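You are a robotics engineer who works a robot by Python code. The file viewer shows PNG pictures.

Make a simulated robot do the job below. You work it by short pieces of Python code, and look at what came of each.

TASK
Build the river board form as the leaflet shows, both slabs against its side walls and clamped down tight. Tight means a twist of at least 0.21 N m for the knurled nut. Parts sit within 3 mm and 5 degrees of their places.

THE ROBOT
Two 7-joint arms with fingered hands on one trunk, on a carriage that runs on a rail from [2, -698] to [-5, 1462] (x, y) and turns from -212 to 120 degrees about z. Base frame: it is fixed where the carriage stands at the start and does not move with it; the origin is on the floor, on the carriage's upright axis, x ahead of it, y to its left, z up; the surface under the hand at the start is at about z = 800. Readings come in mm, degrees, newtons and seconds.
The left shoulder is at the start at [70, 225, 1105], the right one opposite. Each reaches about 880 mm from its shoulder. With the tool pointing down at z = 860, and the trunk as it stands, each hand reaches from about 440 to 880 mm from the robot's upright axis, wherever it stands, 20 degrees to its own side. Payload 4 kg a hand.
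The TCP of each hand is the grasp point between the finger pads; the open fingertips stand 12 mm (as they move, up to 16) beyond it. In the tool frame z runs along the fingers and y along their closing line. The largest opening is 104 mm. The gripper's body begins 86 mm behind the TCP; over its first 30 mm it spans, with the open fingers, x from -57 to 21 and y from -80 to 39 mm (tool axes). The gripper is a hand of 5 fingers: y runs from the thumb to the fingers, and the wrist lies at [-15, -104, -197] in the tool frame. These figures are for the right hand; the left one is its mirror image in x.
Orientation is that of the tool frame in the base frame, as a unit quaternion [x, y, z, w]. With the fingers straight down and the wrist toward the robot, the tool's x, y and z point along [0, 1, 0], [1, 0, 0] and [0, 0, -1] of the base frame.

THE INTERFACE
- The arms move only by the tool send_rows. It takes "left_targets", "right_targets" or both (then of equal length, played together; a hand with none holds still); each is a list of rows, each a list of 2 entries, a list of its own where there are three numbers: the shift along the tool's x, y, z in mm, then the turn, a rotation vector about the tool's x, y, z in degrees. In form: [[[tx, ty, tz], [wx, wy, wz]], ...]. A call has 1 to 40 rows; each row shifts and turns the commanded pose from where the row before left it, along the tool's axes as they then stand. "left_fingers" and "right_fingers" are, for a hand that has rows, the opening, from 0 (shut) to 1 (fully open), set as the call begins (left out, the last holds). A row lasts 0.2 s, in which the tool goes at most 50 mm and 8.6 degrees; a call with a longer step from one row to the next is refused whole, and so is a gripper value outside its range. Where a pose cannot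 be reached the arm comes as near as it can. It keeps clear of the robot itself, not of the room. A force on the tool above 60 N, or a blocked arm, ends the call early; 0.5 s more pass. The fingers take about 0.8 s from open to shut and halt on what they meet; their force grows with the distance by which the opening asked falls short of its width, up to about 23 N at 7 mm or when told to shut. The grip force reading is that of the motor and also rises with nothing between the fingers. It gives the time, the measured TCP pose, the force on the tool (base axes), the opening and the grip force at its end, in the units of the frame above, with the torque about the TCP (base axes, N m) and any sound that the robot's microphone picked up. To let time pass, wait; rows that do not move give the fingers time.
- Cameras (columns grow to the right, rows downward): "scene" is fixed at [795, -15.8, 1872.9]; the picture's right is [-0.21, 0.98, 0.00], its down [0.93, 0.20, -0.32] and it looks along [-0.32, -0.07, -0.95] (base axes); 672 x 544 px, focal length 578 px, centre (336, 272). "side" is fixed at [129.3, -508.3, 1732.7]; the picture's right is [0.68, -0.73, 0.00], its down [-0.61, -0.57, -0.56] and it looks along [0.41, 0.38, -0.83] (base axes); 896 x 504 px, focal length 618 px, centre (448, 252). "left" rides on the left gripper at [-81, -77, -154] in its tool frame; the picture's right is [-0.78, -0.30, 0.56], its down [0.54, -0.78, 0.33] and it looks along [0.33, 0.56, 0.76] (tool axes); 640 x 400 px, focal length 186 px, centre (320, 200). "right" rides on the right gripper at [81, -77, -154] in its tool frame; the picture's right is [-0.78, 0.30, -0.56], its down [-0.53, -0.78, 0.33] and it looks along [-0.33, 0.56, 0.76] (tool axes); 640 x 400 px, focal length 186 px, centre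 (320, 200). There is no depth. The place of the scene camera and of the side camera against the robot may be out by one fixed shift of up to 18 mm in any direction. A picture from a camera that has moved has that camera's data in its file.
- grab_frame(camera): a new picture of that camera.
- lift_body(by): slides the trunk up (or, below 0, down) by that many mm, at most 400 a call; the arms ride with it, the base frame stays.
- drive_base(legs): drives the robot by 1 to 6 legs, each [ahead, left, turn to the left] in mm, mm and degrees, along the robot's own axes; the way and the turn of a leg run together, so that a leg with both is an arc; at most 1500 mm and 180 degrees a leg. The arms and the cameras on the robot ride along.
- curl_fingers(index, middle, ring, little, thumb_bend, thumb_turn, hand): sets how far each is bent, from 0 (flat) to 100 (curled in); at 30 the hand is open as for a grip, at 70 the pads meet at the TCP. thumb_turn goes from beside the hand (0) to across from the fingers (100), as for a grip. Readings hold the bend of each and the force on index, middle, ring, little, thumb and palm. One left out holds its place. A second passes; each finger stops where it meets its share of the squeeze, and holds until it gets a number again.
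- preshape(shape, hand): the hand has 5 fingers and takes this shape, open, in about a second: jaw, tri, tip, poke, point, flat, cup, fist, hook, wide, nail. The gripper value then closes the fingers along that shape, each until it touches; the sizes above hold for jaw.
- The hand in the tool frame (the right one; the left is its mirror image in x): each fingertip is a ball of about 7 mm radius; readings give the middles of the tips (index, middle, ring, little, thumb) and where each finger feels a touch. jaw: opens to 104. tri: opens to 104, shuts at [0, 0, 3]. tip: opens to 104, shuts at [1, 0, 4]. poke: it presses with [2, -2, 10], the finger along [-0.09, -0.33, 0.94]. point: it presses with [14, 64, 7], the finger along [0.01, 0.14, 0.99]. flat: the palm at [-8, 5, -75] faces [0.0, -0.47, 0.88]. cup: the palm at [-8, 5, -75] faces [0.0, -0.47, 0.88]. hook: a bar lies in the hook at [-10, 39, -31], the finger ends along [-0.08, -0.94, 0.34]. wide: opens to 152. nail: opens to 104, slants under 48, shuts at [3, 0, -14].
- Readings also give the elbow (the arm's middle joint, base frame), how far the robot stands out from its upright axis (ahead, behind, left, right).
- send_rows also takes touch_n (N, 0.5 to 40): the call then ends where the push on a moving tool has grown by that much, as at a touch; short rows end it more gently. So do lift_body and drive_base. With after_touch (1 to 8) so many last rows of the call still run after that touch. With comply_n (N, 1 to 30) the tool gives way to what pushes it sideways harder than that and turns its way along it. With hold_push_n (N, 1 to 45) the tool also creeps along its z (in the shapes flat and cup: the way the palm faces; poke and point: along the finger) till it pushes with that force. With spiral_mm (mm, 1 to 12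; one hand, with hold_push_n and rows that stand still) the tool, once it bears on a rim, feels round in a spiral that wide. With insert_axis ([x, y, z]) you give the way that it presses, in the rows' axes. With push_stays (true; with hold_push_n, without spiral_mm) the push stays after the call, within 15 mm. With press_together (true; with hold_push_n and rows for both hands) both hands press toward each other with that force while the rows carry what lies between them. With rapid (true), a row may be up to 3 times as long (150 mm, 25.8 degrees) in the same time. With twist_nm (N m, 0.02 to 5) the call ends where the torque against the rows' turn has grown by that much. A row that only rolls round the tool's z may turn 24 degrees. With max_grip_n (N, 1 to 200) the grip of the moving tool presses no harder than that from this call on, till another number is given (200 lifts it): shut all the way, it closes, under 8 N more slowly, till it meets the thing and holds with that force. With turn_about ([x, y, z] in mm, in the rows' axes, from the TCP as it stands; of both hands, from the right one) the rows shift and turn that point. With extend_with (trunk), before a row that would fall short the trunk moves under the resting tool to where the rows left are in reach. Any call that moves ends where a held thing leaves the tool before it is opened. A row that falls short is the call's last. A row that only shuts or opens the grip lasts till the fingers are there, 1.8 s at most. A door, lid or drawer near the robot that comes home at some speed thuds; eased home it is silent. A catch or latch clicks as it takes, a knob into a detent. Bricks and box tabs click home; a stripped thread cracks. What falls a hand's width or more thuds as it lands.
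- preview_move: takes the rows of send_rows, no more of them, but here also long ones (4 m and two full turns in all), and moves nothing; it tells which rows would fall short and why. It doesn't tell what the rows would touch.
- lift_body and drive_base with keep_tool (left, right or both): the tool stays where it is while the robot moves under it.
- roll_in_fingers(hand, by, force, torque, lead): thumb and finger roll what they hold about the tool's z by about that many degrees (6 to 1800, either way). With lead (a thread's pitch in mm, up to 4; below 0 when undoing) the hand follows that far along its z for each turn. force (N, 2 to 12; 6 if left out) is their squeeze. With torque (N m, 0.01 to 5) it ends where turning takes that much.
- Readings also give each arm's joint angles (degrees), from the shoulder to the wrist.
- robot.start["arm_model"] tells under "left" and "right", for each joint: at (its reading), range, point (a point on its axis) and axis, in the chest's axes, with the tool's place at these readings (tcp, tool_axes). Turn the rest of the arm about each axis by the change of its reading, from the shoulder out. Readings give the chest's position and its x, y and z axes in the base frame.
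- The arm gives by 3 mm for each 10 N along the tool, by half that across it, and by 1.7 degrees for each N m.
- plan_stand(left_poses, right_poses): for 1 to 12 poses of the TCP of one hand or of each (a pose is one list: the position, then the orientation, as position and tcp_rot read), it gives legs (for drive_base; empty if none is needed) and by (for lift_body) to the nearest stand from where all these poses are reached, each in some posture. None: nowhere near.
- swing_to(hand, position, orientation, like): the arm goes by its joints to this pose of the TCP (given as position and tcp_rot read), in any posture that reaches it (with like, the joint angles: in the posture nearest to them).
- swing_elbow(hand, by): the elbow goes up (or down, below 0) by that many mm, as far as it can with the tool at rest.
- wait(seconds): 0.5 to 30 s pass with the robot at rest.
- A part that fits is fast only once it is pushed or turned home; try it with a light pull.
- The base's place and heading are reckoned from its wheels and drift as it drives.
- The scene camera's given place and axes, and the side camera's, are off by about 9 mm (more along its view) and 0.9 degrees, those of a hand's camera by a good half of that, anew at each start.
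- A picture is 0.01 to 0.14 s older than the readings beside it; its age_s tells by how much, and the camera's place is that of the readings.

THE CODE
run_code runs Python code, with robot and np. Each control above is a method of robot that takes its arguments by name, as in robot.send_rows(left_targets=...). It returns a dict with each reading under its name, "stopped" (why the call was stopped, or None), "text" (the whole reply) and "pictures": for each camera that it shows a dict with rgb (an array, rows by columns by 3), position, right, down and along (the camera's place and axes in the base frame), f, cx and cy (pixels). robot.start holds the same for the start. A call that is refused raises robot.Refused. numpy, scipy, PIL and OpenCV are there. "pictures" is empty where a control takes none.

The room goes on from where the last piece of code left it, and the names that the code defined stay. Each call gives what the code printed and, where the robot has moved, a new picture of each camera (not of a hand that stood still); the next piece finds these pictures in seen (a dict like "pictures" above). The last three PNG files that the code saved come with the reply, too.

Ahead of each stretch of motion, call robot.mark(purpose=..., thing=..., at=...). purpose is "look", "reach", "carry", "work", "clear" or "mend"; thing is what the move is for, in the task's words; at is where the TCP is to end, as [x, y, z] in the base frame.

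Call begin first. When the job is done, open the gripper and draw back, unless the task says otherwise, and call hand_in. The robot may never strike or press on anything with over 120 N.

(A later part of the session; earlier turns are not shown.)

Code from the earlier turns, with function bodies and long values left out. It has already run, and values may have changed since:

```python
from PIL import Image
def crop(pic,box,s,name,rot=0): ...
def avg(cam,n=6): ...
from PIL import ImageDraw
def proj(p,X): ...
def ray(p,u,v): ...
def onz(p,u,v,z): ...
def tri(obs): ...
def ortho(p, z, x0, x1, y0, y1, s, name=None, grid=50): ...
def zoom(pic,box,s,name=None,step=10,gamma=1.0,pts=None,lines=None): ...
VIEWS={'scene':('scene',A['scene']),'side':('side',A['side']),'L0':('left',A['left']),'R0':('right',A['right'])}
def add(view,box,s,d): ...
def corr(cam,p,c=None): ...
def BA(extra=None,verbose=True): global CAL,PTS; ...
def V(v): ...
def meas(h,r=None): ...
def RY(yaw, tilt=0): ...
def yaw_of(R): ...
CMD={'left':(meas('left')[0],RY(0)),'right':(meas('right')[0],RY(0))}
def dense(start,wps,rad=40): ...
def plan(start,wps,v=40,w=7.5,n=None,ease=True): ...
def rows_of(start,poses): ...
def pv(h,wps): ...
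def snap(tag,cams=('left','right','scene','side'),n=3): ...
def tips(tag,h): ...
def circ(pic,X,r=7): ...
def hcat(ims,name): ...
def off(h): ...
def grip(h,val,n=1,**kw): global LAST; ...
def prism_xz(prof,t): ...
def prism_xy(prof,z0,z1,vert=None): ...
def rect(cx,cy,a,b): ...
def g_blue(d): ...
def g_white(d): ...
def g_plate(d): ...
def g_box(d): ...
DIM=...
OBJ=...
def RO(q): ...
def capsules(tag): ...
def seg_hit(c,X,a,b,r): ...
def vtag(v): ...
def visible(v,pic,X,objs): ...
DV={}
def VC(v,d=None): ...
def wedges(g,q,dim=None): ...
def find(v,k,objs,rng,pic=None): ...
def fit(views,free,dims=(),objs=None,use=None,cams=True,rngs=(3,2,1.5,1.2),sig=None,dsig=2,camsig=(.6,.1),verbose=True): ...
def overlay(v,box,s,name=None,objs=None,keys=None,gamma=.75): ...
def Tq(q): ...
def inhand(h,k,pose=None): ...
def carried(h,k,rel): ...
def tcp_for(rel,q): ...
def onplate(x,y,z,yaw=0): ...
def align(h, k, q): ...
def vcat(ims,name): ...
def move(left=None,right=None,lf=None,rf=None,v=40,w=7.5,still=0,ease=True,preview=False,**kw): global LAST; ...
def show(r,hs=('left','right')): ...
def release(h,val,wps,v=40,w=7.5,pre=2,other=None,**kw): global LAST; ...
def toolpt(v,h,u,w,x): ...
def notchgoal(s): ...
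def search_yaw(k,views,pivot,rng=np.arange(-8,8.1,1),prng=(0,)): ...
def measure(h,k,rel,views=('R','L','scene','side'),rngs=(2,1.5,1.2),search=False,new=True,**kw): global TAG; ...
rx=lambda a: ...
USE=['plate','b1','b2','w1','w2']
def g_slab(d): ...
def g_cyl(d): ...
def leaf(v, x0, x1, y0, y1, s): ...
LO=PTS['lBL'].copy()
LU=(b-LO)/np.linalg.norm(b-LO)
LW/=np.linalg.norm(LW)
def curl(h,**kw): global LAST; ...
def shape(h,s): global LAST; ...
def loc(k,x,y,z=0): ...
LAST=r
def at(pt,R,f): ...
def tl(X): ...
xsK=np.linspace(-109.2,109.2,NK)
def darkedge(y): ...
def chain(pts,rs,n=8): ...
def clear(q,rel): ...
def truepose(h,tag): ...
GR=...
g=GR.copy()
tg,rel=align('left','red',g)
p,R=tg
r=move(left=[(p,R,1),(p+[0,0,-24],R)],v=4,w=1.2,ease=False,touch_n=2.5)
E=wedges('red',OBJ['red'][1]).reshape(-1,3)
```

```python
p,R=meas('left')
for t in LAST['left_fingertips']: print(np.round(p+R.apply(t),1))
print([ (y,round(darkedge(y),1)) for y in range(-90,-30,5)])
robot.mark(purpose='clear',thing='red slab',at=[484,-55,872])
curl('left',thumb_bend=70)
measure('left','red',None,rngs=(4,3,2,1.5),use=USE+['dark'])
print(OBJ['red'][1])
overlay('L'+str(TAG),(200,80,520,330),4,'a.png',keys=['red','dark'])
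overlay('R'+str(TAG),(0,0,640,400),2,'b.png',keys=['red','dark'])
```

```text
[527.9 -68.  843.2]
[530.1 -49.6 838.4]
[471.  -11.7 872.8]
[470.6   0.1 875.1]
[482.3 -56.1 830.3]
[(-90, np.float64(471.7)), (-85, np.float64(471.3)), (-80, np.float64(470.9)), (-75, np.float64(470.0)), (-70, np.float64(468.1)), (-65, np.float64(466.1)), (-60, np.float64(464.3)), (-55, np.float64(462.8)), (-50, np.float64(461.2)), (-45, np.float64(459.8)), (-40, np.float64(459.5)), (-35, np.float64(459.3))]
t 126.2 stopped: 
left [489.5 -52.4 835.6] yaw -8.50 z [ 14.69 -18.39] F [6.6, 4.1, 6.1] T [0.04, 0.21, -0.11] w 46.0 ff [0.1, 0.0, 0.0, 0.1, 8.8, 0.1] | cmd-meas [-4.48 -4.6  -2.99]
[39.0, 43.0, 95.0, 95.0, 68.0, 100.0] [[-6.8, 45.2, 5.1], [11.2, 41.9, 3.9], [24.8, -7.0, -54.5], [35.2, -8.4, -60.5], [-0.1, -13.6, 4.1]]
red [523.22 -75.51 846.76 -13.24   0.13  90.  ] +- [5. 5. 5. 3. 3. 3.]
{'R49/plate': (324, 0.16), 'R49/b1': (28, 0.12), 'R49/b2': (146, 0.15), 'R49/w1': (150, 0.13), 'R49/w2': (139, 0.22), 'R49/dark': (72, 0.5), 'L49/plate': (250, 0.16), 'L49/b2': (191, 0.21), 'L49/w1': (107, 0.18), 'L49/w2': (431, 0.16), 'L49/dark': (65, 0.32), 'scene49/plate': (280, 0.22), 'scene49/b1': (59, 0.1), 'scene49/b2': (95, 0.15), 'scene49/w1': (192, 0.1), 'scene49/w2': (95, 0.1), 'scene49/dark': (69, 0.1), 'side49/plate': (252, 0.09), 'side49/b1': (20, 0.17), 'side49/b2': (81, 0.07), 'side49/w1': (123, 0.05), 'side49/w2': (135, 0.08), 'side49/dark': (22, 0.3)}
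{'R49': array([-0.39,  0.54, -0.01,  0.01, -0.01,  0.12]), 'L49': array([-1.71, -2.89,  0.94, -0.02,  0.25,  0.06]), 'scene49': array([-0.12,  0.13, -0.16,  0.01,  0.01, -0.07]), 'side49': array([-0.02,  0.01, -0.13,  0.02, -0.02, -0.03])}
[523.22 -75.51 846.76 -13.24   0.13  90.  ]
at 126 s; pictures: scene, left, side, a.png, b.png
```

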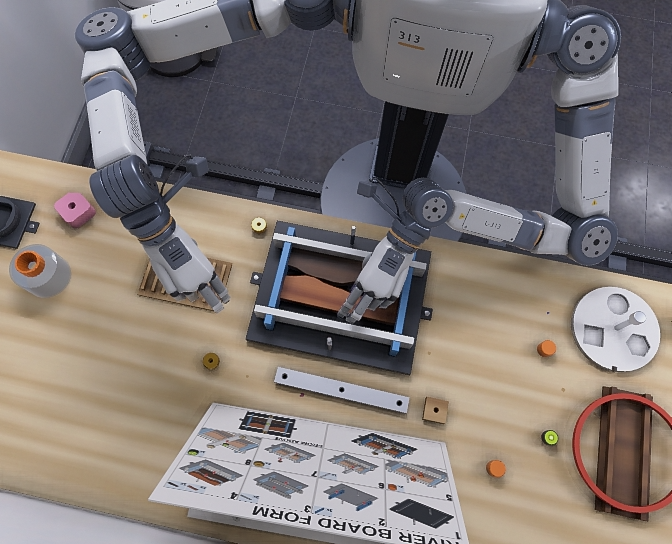

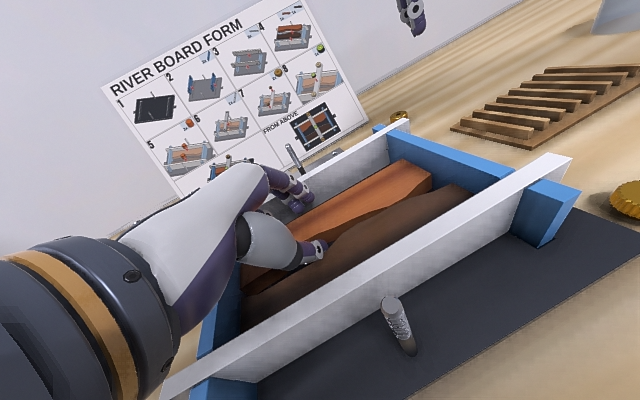

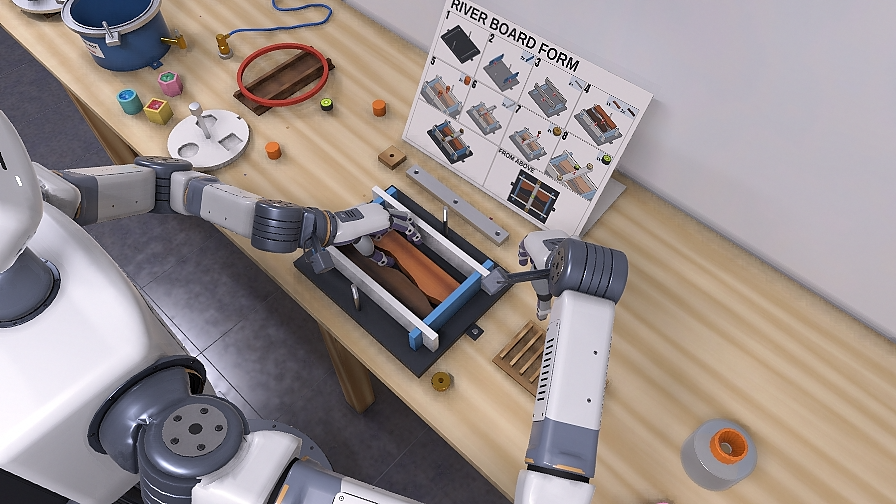

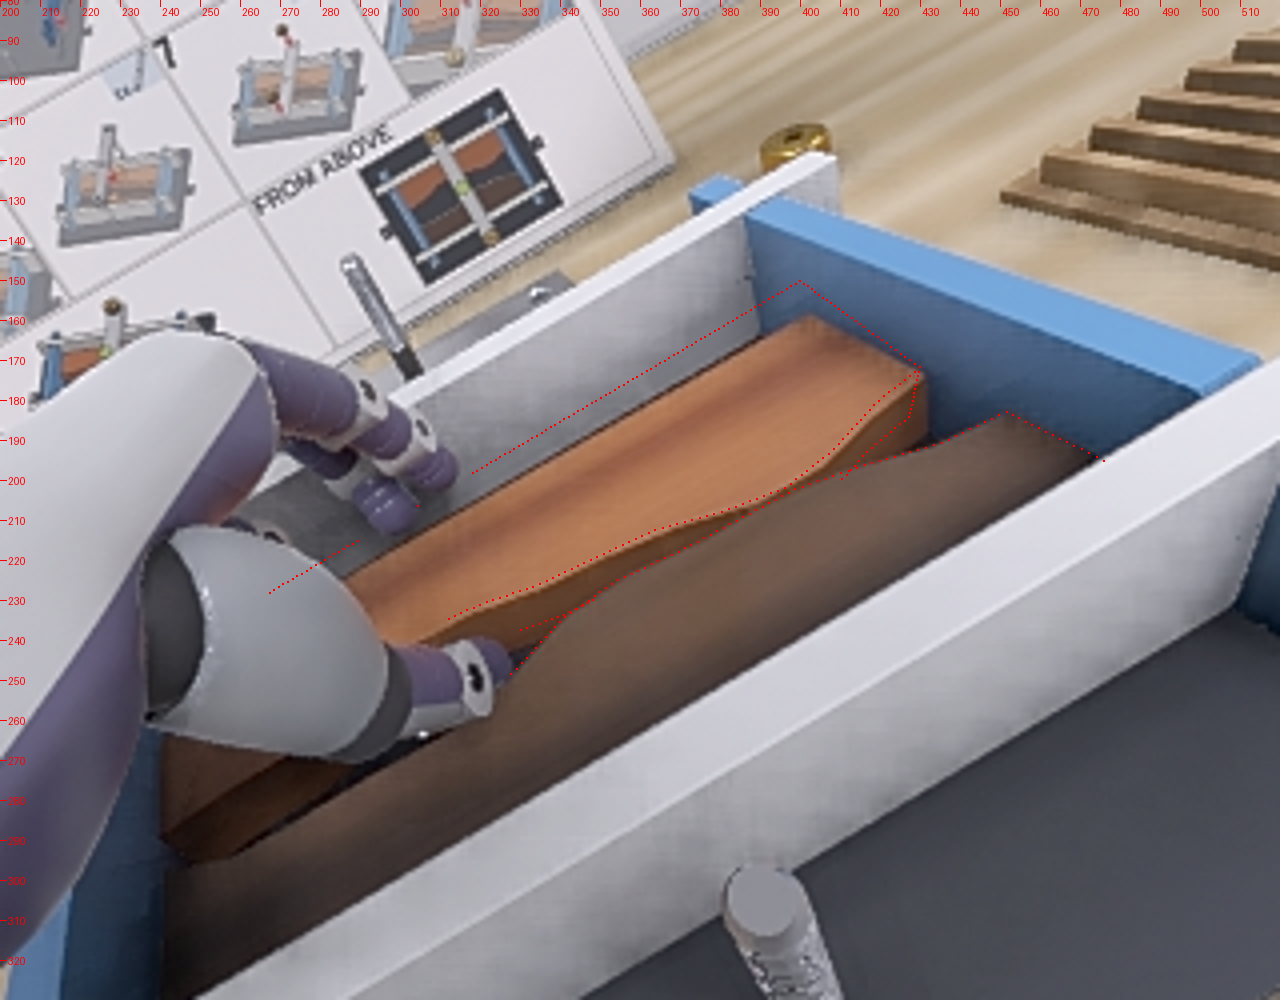

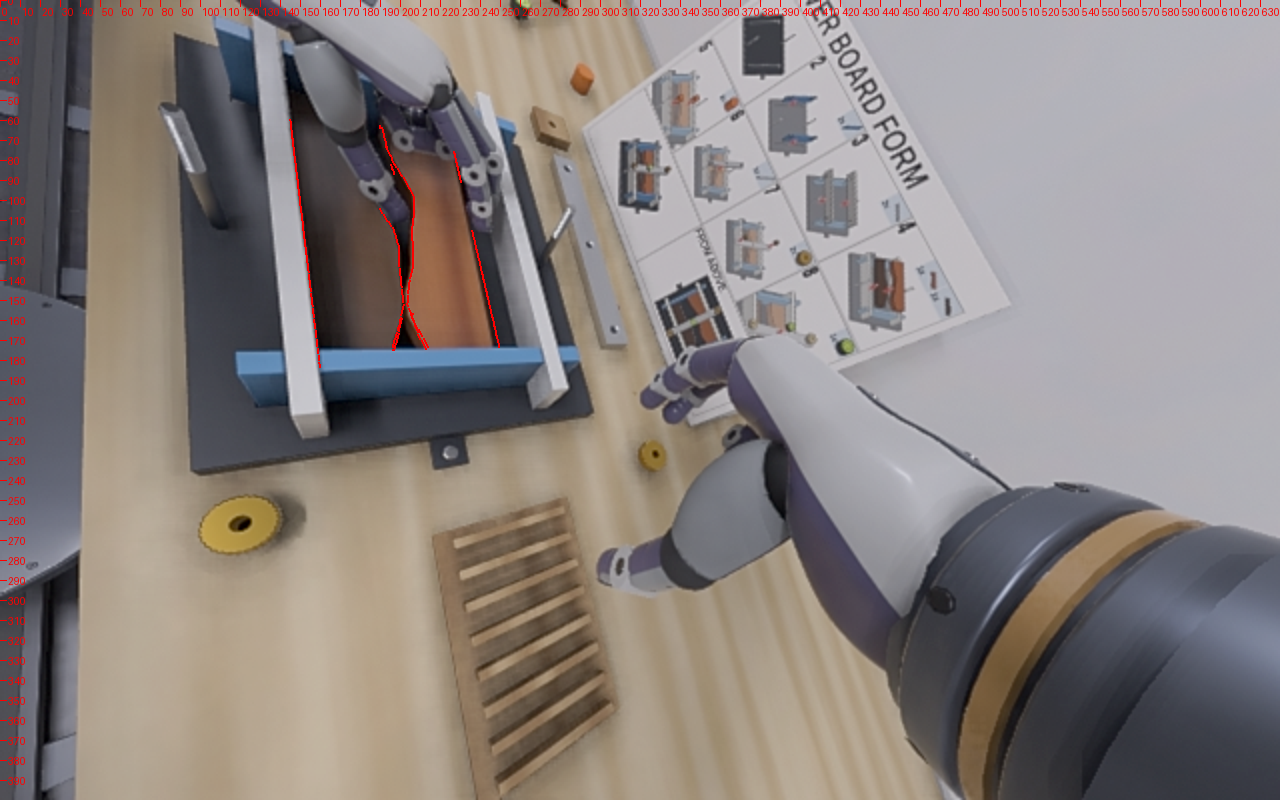

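```python
OBJ['red'][1][:]=[527,-75.5,835.3,0,0,90]
measure('left','red',None,new=False,rngs=(4,3,2,1.5),use=USE+['dark','red'])
overlay('L'+str(TAG),(200,80,520,330),4,'a.png',keys=['red','dark'])
print(DIM['red'],DIM['dark'],xsK)
```

```text
red [524.26 -75.95 835.49  -0.07   0.05  88.96] +- [0.13 0.25 0.21 0.25 0.17 0.12]
{'R49/plate': (325, 0.16), 'R49/b1': (28, 0.12), 'R49/b2': (146, 0.15), 'R49/w1': (150, 0.14), 'R49/w2': (139, 0.22), 'R49/dark': (72, 0.5), 'R49/red': (74, 0.13), 'L49/plate': (251, 0.17), 'L49/b2': (192, 0.22), 'L49/w1': (153, 0.31), 'L49/w2': (431, 0.15), 'L49/dark': (65, 0.29), 'L49/red': (122, 0.08), 'scene49/plate': (279, 0.23), 'scene49/b1': (59, 0.11), 'scene49/b2': (96, 0.15), 'scene49/w1': (192, 0.1), 'scene49/w2': (95, 0.1), 'scene49/dark': (67, 0.11), 'scene49/red': (95, 0.14), 'side49/plate': (252, 0.1), 'side49/b1': (20, 0.17), 'side49/b2': (81, 0.07), 'side49/w1': (123, 0.05), 'side49/w2': (135, 0.08), 'side49/dark': (22, 0.29), 'side49/red': (69, 0.07)}
{'R49': array([-0.4 ,  0.55,  0.01,  0.01, -0.01,  0.12]), 'L49': array([-1.69, -2.9 ,  0.9 , -0.02,  0.23,  0.07]), 'scene49': array([-0.12,  0.13, -0.14,  0.01,  0.01, -0.06]), 'side49': array([-0.02,  0.01, -0.13,  0.02, -0.01, -0.03])}
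[218.35  19.76  44.24  46.73  51.62  53.83  50.73  45.76  43.8   42.32  38.52  36.7   40.56  45.76  48.75  48.93  51.25] [218.38  19.81  46.    40.56  39.34  39.85  39.19  39.95  44.69  50.69  52.07  50.1   49.26  48.5   44.07  38.4   36.64] [-109.2  -93.6  -78.   -62.4  -46.8  -31.2  -15.6    0.    15.6   31.2   46.8   62.4   78.    93.6  109.2]
at 126 s; pictures: a.png
```

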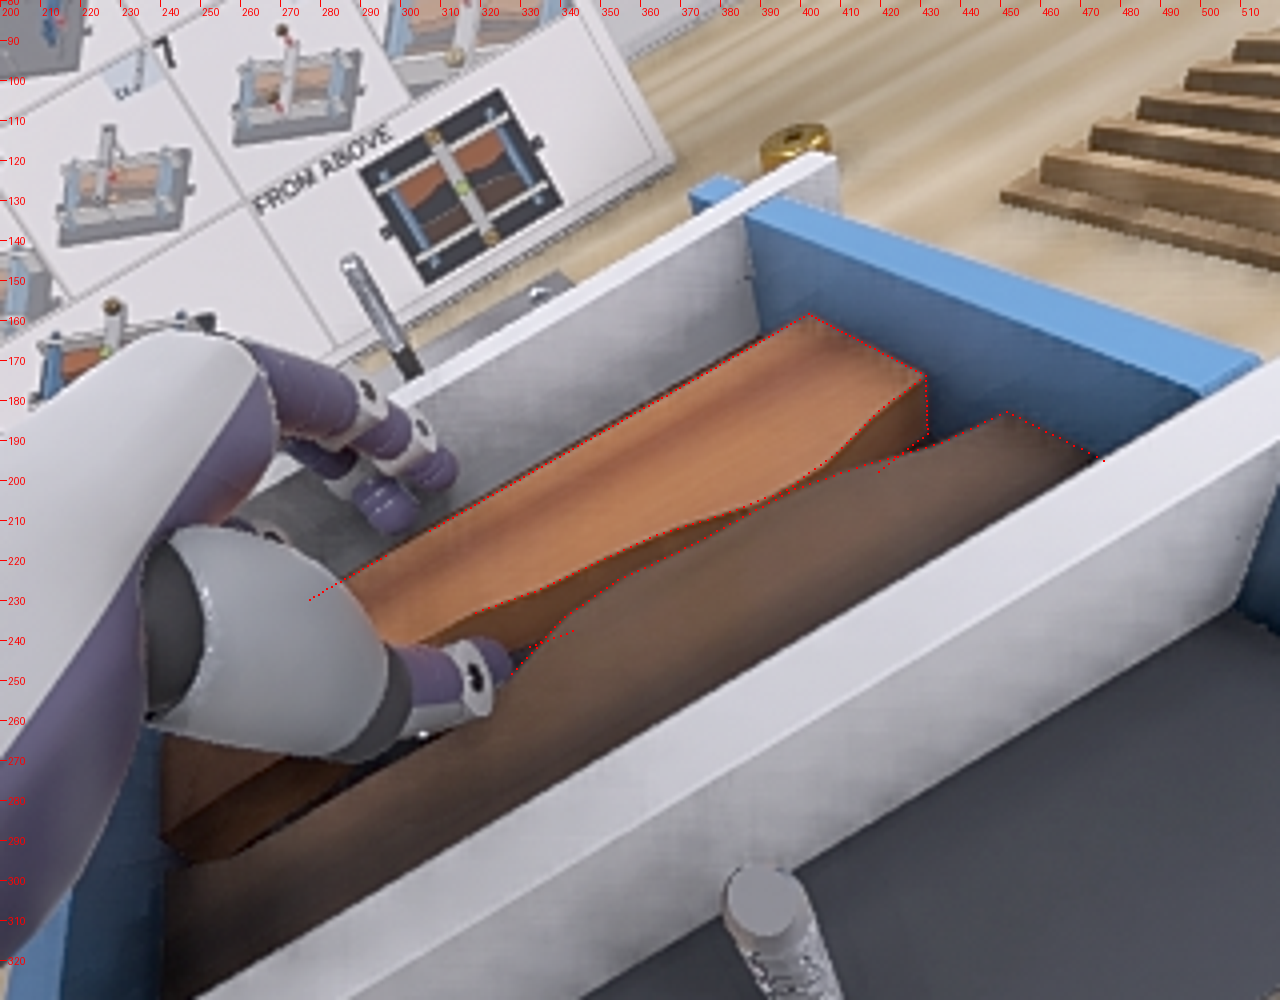

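```python
print(RY(-32,-23).apply([0,0,1]),RY(-32,-23).apply([0,1,0]))
Rp=RY(-32,-23)
TH=[0,-60,2]
def rededge(y):
    q=OBJ['red'][1];s=y-q[1];return q[0]+s*np.cos(np.radians(q[5]))-np.interp(s,xsK,DIM['red'][2:])
for y in (-66,-63,-60,-57,-54):
    ys=np.arange(-100,-20,.25);xs=np.arange(465,490,.25)
    c=[min(np.hypot(x-darkedge(ys),y-ys).min(),np.hypot(x-rededge(ys),y-ys).min()) for x in xs];print(y,xs[np.argmax(c)],max(c))
p0,Rc=CMD['left']
hov=at([475.5,-59,858],Rp,TH);print(hov[0])
wps=[(p0+[0,0,36],Rc,10),hov]
move(left=wps,preview=True)
move(left=wps+[at([475.5,-59,828],Rp,TH),at([505,-59,828],Rp,TH)],preview=True)
```

```text
[ 0.33 -0.21 -0.92] [ 0.78 -0.49  0.39]
-66 475.75 8.508677264936308
-63 475.5 9.451986899029542
-60 475.25 10.295793987663577
-57 475.25 11.127392162108954
-54 475.0 11.776625000655754
[521.68 -87.85 883.28]
7 every row is in reach
left fingertips at the last pose, as now bent (base frame): [[556.0, -116.0, 896.0], [562.0, -98.0, 895.0], [512.0, -50.0, 931.0], [515.0, -39.0, 935.0], [512.0, -80.0, 873.0]]
8 every row is in reach
left fingertips at the last pose, as now bent (base frame): [[585.0, -116.0, 866.0], [591.0, -98.0, 865.0], [541.0, -50.0, 901.0], [544.0, -39.0, 905.0], [542.0, -80.0, 843.0]]
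at 126 s; pictures: scene, side
```

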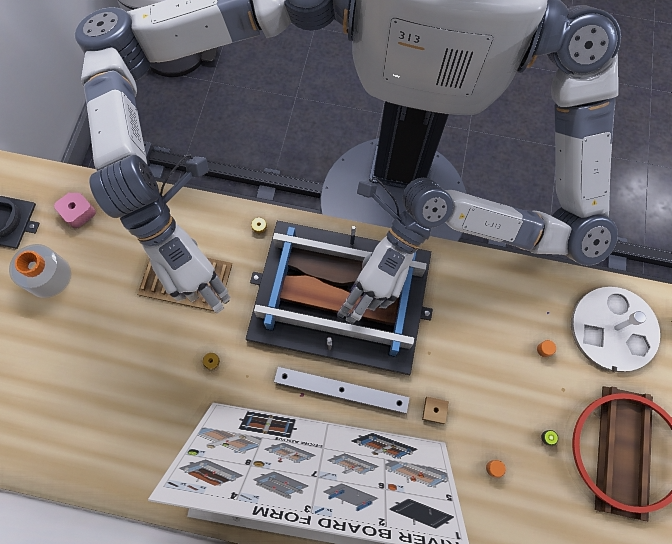

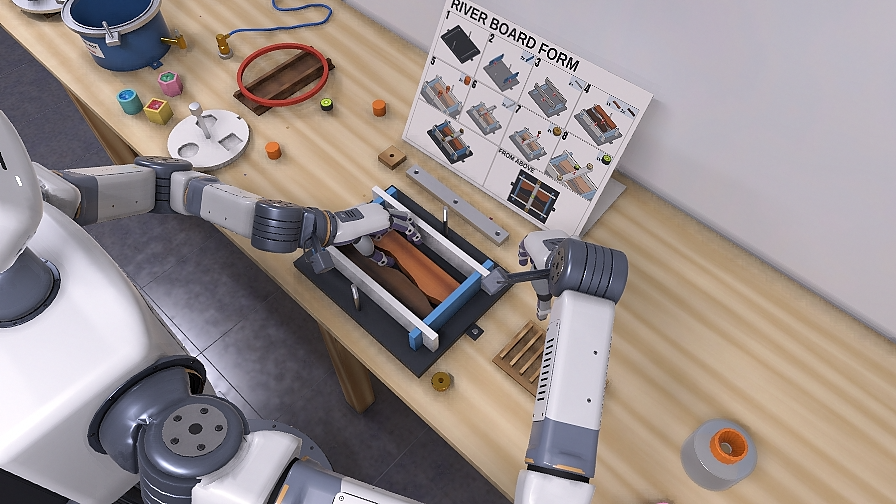

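```python
hov=at([475.3,-57,858],Rp,TH)
robot.mark(purpose='clear',thing='red slab',at=hov[0].tolist())
move(left=[(p0+[0,0,36],Rc,10),hov],v=18)
```

```text
t 128.3 stopped: 
left [521.7 -85.8 881.7] yaw -32.16 z [ 18.88 -11.89] F [0.4, -0.2, 0.2] T [0.01, 0.01, -0.01] w 39.0 ff [0.1, 0.0, 0.0, 0.0, 0.0, 0.0] | cmd-meas [-0.22 -0.05  1.58]
at 128 s; pictures: scene, left, side
```

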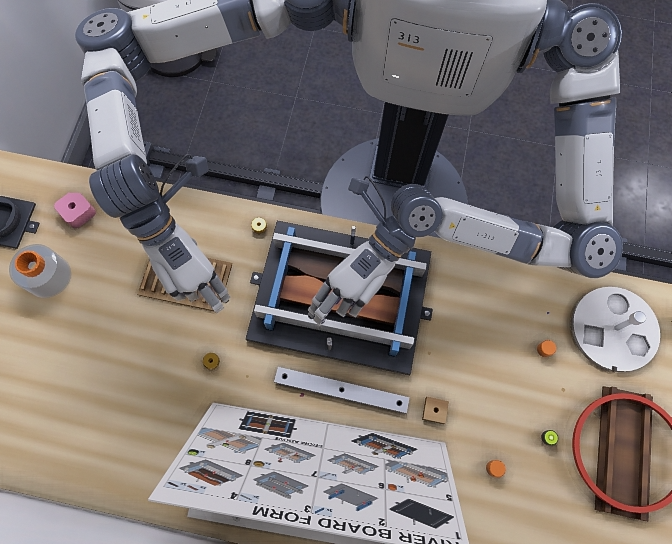

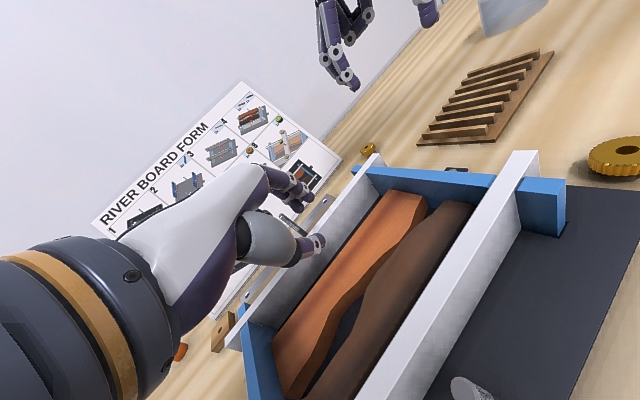

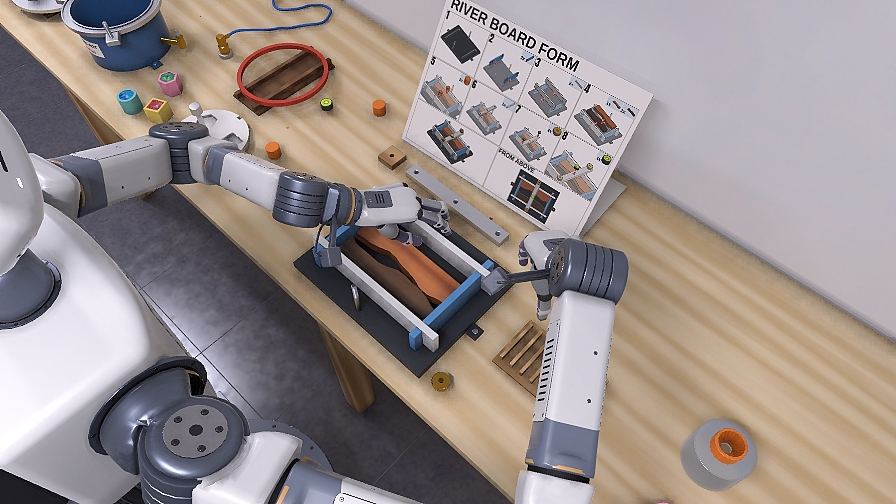

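```python
measure('left',['red','dark'],None,use=USE+['dark','red'],verbose=False)
print(OBJ['red'][1],OBJ['dark'][1],DV['L'+str(TAG)])
if abs(OBJ['red'][1][0]-524.3)<1.5:
    dn=at([475.3,-57,828.5],Rp,TH);dn=(dn[0]+[0,0,1.0],dn[1])
    robot.mark(purpose='reach',thing='red slab',at=dn[0].tolist())
    move(left=[dn],lf=1.0,v=4.5,touch_n=3)
    p,R=meas('left')
    for t in LAST['left_fingertips']: print(t,np.round(p+R.apply(t),1))
```

```text
[524.19 -75.51 835.86  -0.64   0.02  88.98] [419.48 -76.79 836.06  -0.93  -0.03 -90.08] [-0.22 -2.8  -0.9   0.13 -0.07  0.01]
t 130.4 stopped: 
left [521.5 -82.9 854.4] yaw -31.96 z [ 18.86 -12.02] F [-0.2, 0.1, -0.3] T [0.01, 0.01, -0.05] w 97.1 ff [0.1, 0.1, 0.0, 0.0, 0.0, 0.1] | cmd-meas [-0.02 -2.95  0.38]
[-8.7, 55.2, 4.1] [ 561.4 -118.   872.2]
[8.9, 58.4, 4.4] [ 573.3 -104.7  873.1]
[24.9, -6.7, -56.2] [511.  -46.7 903.4]
[35.5, -7.7, -61.1] [514.2 -36.2 907.5]
[-0.3, -59.9, 1.4] [475.  -54.3 829.7]
at 131 s; pictures: scene, left, side
```

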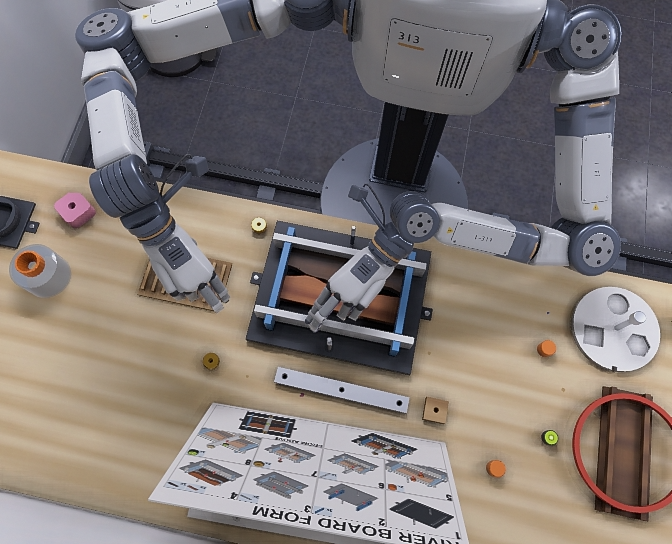

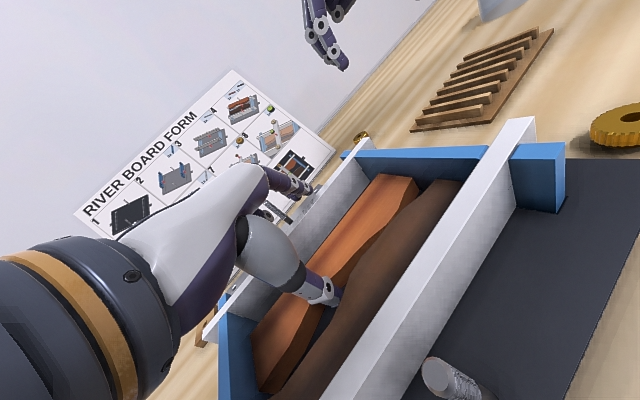

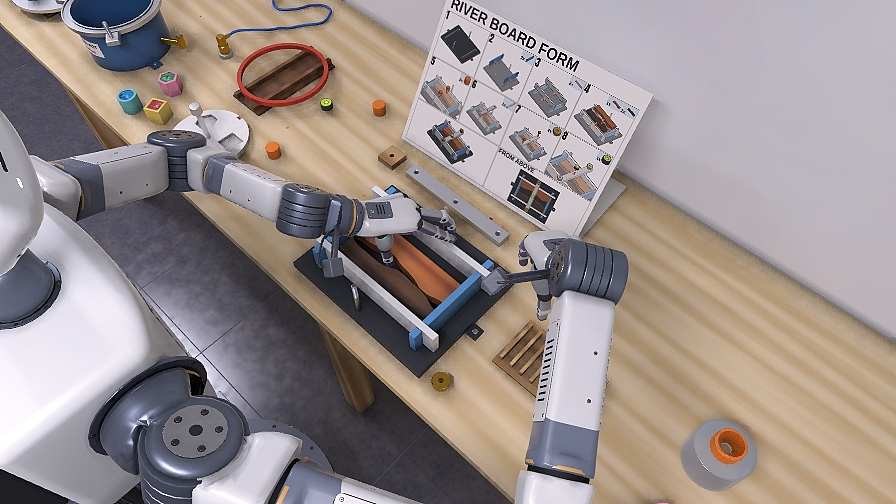

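```python
p0,Rc=CMD['left']
robot.mark(purpose='work',thing='red slab',at=(p0+[31,-3,0]).tolist())
move(left=[(p0+[36,-3,0],Rc)],v=3,touch_n=4,ease=False)
measure('left',['red','dark'],None,use=USE+['dark'],verbose=False)
p,R=meas('left');th=p+R.apply(LAST['left_fingertips'][4]);print(th)
OBJ['red'][1][:]=[th[0]+7+38.5,-75.6,835.4,0,0,90]
measure('left',['red','dark'],None,new=False,use=USE+['dark','red'],rngs=(4,3,2,1.5))
overlay('L'+str(TAG),(200,100,520,400),3.5,'a.png',keys=['red','dark'])
overlay('R'+str(TAG),(100,0,320,220),4.5,'b.png',keys=['red','dark'])
```

```text
t 134.0 stopped: stopped in row 13 (left hand): the force on the tool changed by as much as was asked; the 
left [552.9 -87.5 855. ] yaw -31.94 z [ 18.77 -12.08] F [-2.3, -0.1, 0.1] T [-0.01, 0.07, 0.04] w 94.7 ff [0.0, 0.0, 0.0, 0.1, 2.5, 0.0] | cmd-meas [-0.08 -0.97 -0.22]
[506.21 -60.05 831.03]
red [550.64 -76.98 836.48  -1.45  -0.02  89.99] +- [0.23 0.35 0.5  0.52 0.25 0.2 ]
dark [419.81 -76.4  834.91   0.15  -0.16 -90.07] +- [0.09 0.29 0.49 0.7  0.2  0.07]
{'R51/plate': (299, 0.31), 'R51/b1': (28, 0.48), 'R51/b2': (143, 0.17), 'R51/w1': (104, 0.19), 'R51/w2': (140, 0.29), 'R51/dark': (113, 0.15), 'R51/red': (30, 0.18), 'L51/plate': (17, 0.69), 'L51/b1': (1, 0.36), 'L51/b2': (226, 0.18), 'L51/w1': (138, 0.24), 'L51/w2': (379, 0.07), 'L51/dark': (119, 0.17), 'L51/red': (151, 0.16), 'scene51/plate': (224, 0.26), 'scene51/b1': (67, 0.16), 'scene51/b2': (99, 0.11), 'scene51/w1': (137, 0.11), 'scene51/w2': (78, 0.1), 'scene51/dark': (46, 0.08), 'scene51/red': (25, 0.13), 'side51/plate': (250, 0.37), 'side51/b1': (26, 0.26), 'side51/b2': (81, 0.19), 'side51/w1': (54, 0.07), 'side51/w2': (149, 0.14), 'side51/dark': (25, 0.08), 'side51/red': (40, 0.12)}
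{'R51': array([-1.65,  0.41, -0.3 ,  0.13,  0.2 , -0.11]), 'L51': array([-1.35, -1.25, -0.83, -0.03,  0.21,  0.  ]), 'scene51': array([ 0.07, -0.14,  0.52,  0.04,  0.02, -0.07]), 'side51': array([-0.5 ,  0.13,  0.  ,  0.01, -0.03, -0.06])}
at 137 s; pictures: scene, left, side, a.png, b.png
```

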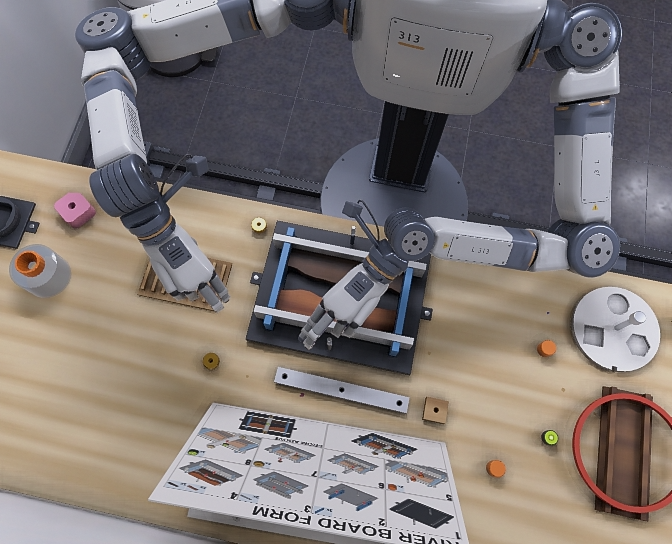

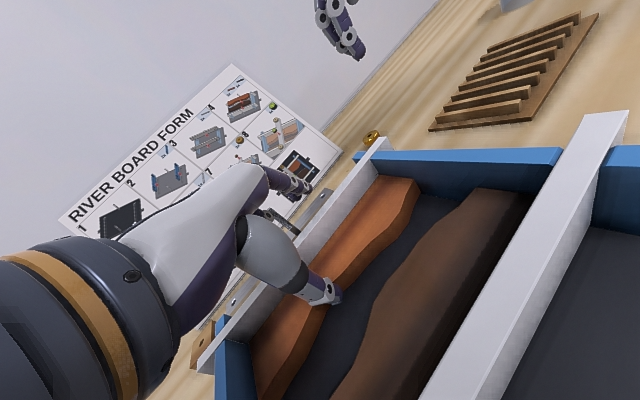

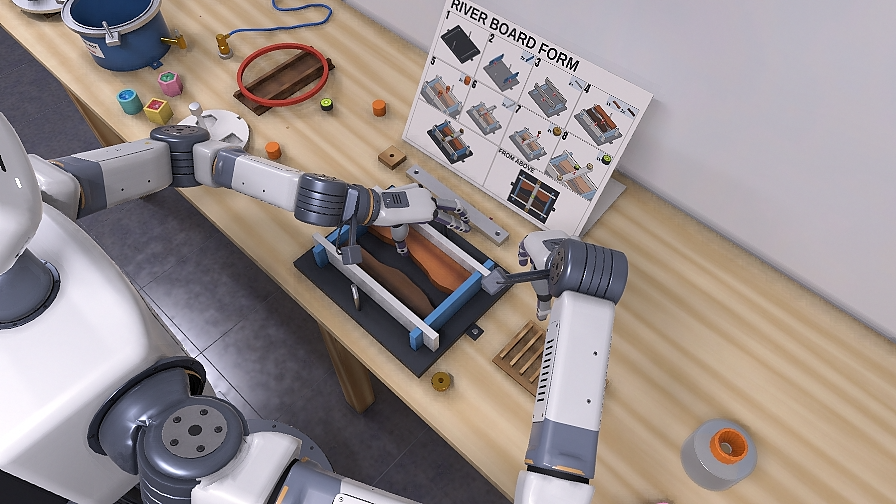

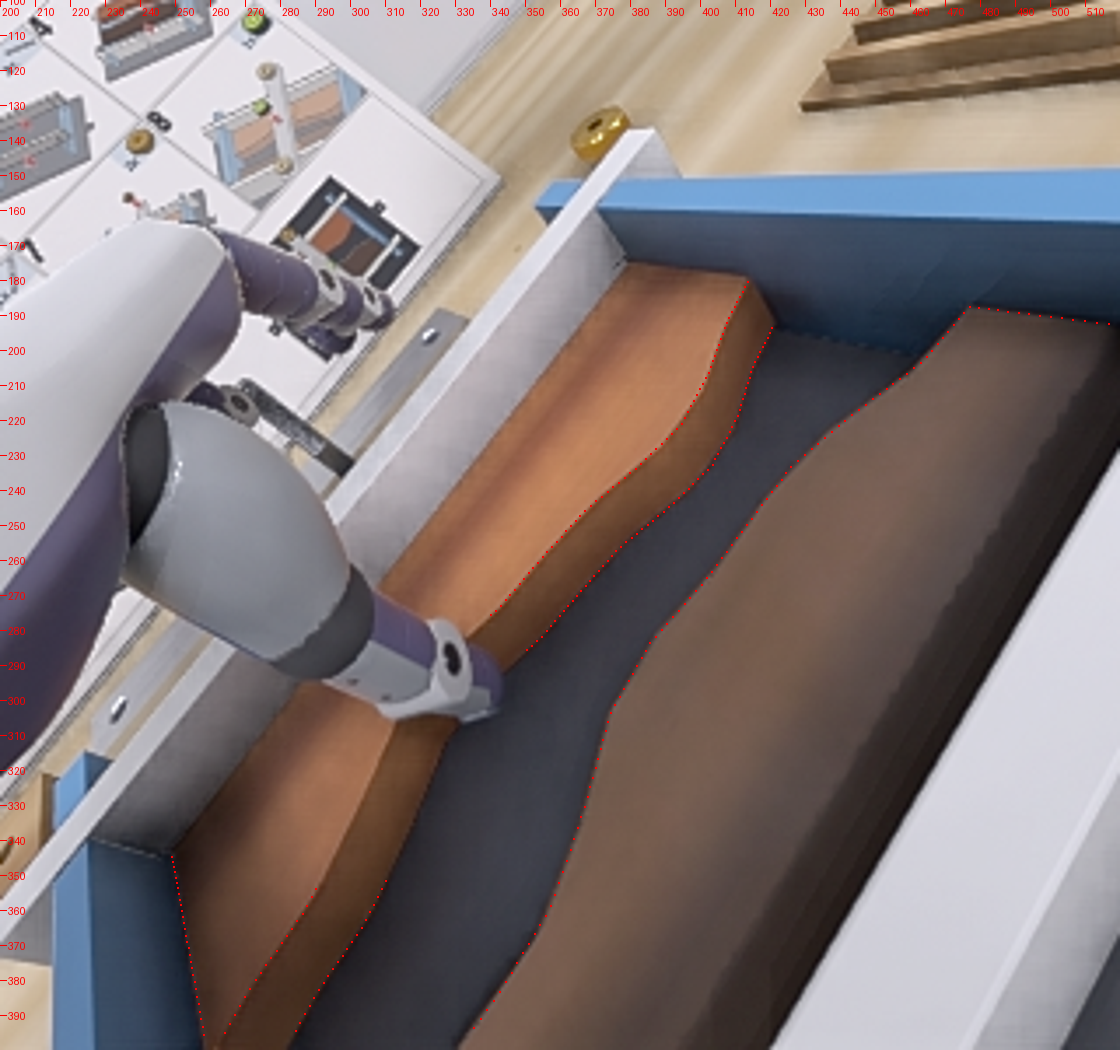

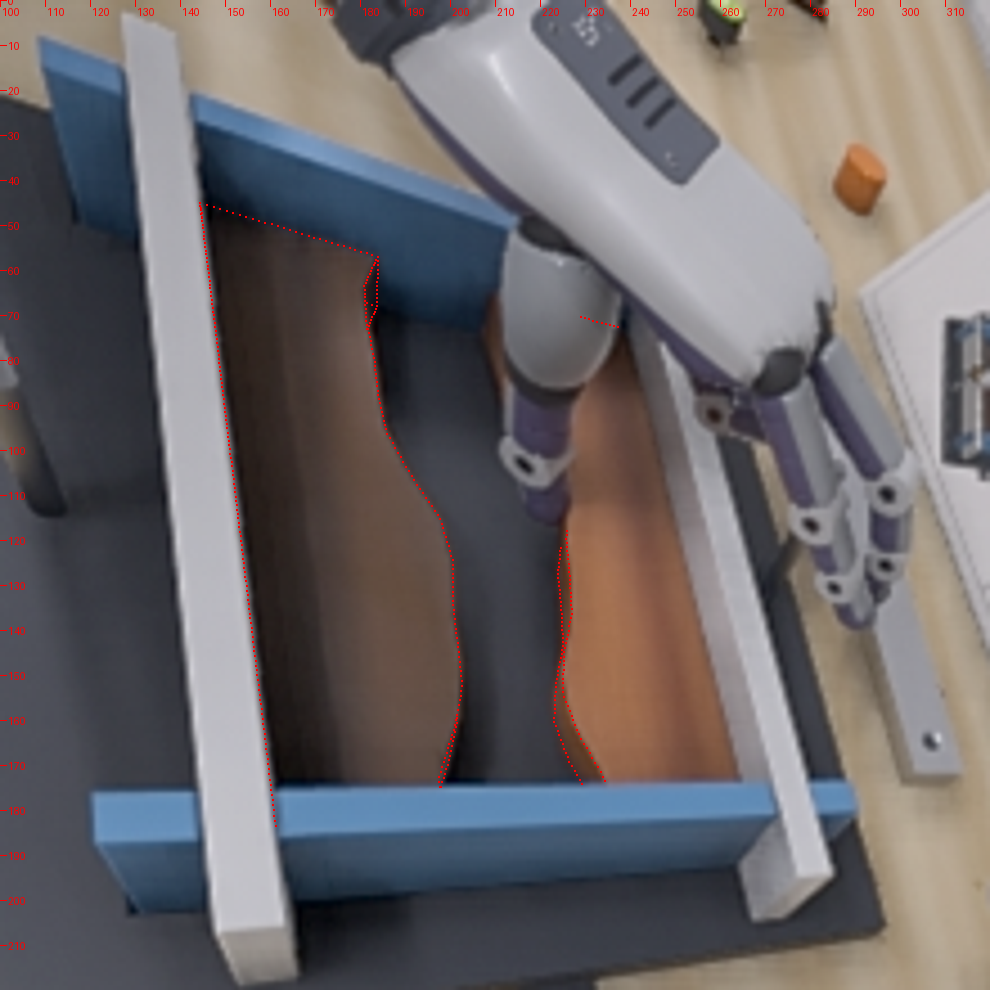

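```python
c5=LO+58*LU+130*LW
res_=[]
for v in VIEWS:
    try:
        pic=VC(v)
    except Exception as e: continue
    d=(c5-pic['position'])@np.array(pic['along'])
    if d<20: continue
    uv=proj(pic,np.array([c5,c5+LU,c5+LW]));H,W_=pic['rgb'].shape[:2]
    if 10<uv[0,0]<W_-10 and 10<uv[0,1]<H-10:
        s=np.linalg.svd(uv[1:]-uv[0])[1];res_.append((round(s[1],2),round(s[0],2),v))
res_.sort(reverse=True);print(res_[:50])
ims=[]
for _,_,v in res_[:24]:
    im=Image.fromarray(leaf(v,5,112,88,183,2.4));ImageDraw.Draw(im).text((2,2),v,fill=(255,0,0));ims.append(np.array(im))
Image.fromarray(np.vstack([np.hstack(ims[i*6:i*6+6]) for i in range(4)])).save('a.png')
```

```text
[(np.float64(0.73), np.float64(1.03), 'R19'), (np.float64(0.73), np.float64(1.01), 'R20'), (np.float64(0.6), np.float64(1.0), 'R4'), (np.float64(0.6), np.float64(0.99), 'R5'), (np.float64(0.6), np.float64(0.98), 'R3'), (np.float64(0.59), np.float64(0.96), 'R8'), (np.float64(0.59), np.float64(0.96), 'R7'), (np.float64(0.59), np.float64(0.94), 'R6'), (np.float64(0.59), np.float64(0.93), 'R2'), (np.float64(0.56), np.float64(0.65), 'L51'), (np.float64(0.54), np.float64(0.75), 'R24'), (np.float64(0.53), np.float64(0.71), 'R26'), (np.float64(0.5), np.float64(0.57), 'L50'), (np.float64(0.5), np.float64(0.55), 'L49'), (np.float64(0.5), np.float64(0.55), 'L48'), (np.float64(0.48), np.float64(0.93), 'L33'), (np.float64(0.47), np.float64(0.51), 'L47'), (np.float64(0.46), np.float64(0.84), 'L32'), (np.float64(0.46), np.float64(0.5), 'L46'), (np.float64(0.44), np.float64(0.47), 'L45'), (np.float64(0.43), np.float64(0.54), 'side9'), (np.float64(0.43), np.float64(0.54), 'side8'), (np.float64(0.43), np.float64(0.54), 'side7'), (np.float64(0.43), np.float64(0.54), 'side6'), (np.float64(0.43), np.float64(0.54), 'side51'),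 (np.float64(0.43), np.float64(0.54), 'side50'), (np.float64(0.43), np.float64(0.54), 'side5'), (np.float64(0.43), np.float64(0.54), 'side49'), (np.float64(0.43), np.float64(0.54), 'side48'), (np.float64(0.43), np.float64(0.54), 'side47'), (np.float64(0.43), np.float64(0.54), 'side46'), (np.float64(0.43), np.float64(0.54), 'side45'), (np.float64(0.43), np.float64(0.54), 'side44'), (np.float64(0.43), np.float64(0.54), 'side43'), (np.float64(0.43), np.float64(0.54), 'side42'), (np.float64(0.43), np.float64(0.54), 'side41'), (np.float64(0.43), np.float64(0.54), 'side40'), (np.float64(0.43), np.float64(0.54), 'side4'), (np.float64(0.43), np.float64(0.54), 'side39'), (np.float64(0.43), np.float64(0.54), 'side38'), (np.float64(0.43), np.float64(0.54), 'side37'), (np.float64(0.43), np.float64(0.54), 'side36'), (np.float64(0.43), np.float64(0.54), 'side35'), (np.float64(0.43), np.float64(0.54), 'side34'), (np.float64(0.43), np.float64(0.54), 'side33'), (np.float64(0.43), np.float64(0.54), 'side32'), (np.float64(0.43), np.float64(0.54), 'side31'), (np.float64(0.43), np.float64(0.54), 'side30'), (np.float64(0.43), np.float64(0.54), 'side3'), (np.float64(0.43), np.float64(0.54), 'side29')]
at 137 s; pictures: a.png
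```

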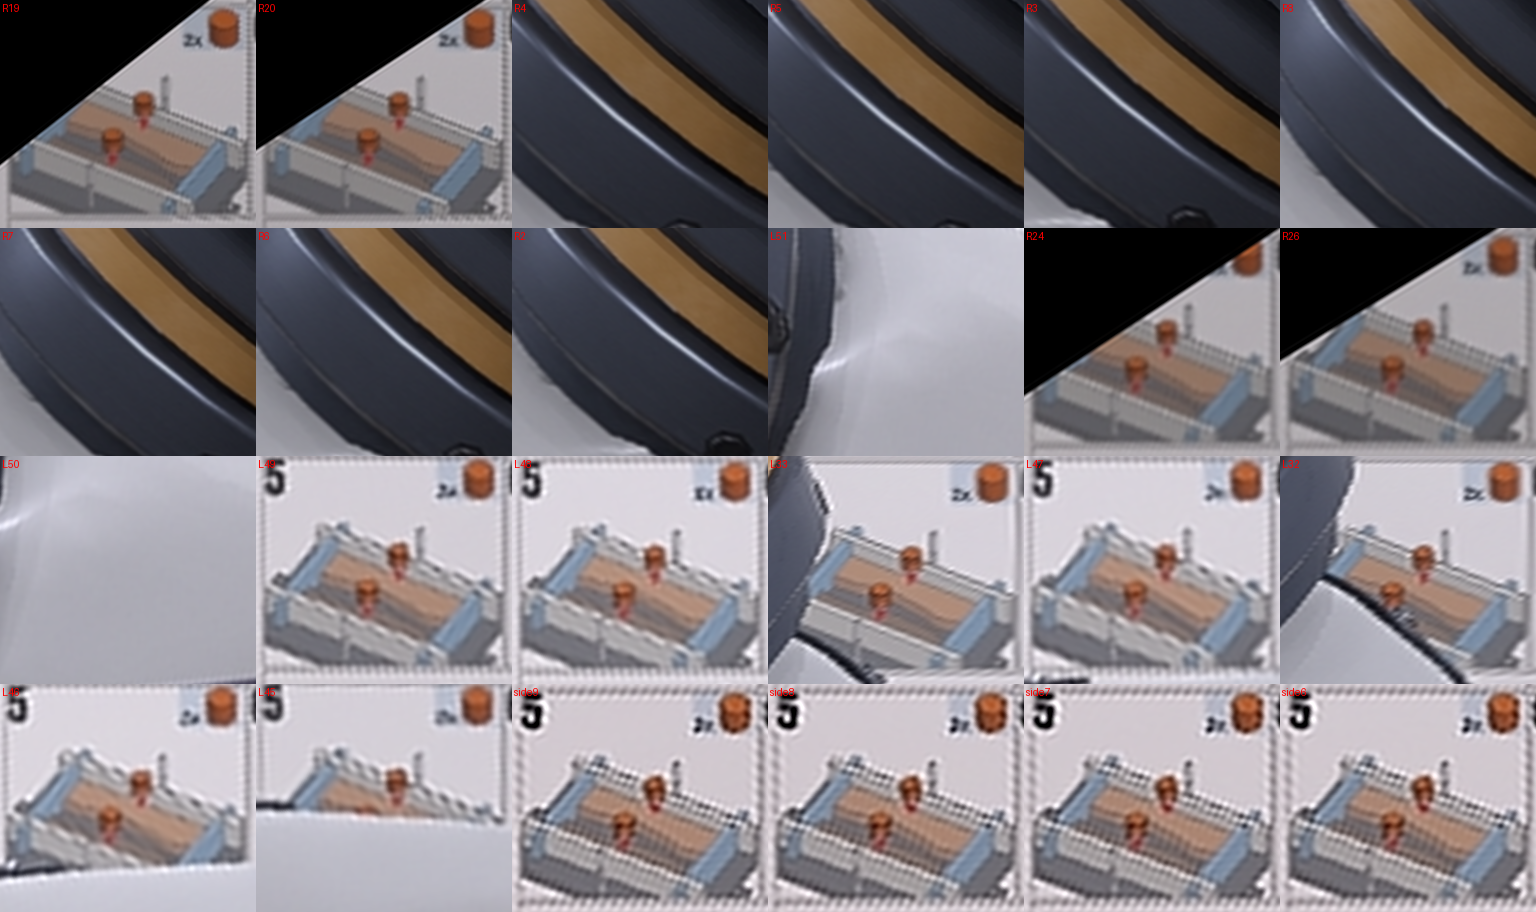

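```python
S5=12;B5=(5,112,88,158)
def L5(v): return leaf(v,*B5,S5)
Image.fromarray(L5('R19')).save('a.png');Image.fromarray(L5('R20')).save('b.png');Image.fromarray(L5('L33')).save('c.png')
```

```text
at 137 s; pictures: a.png, b.png, c.png
```

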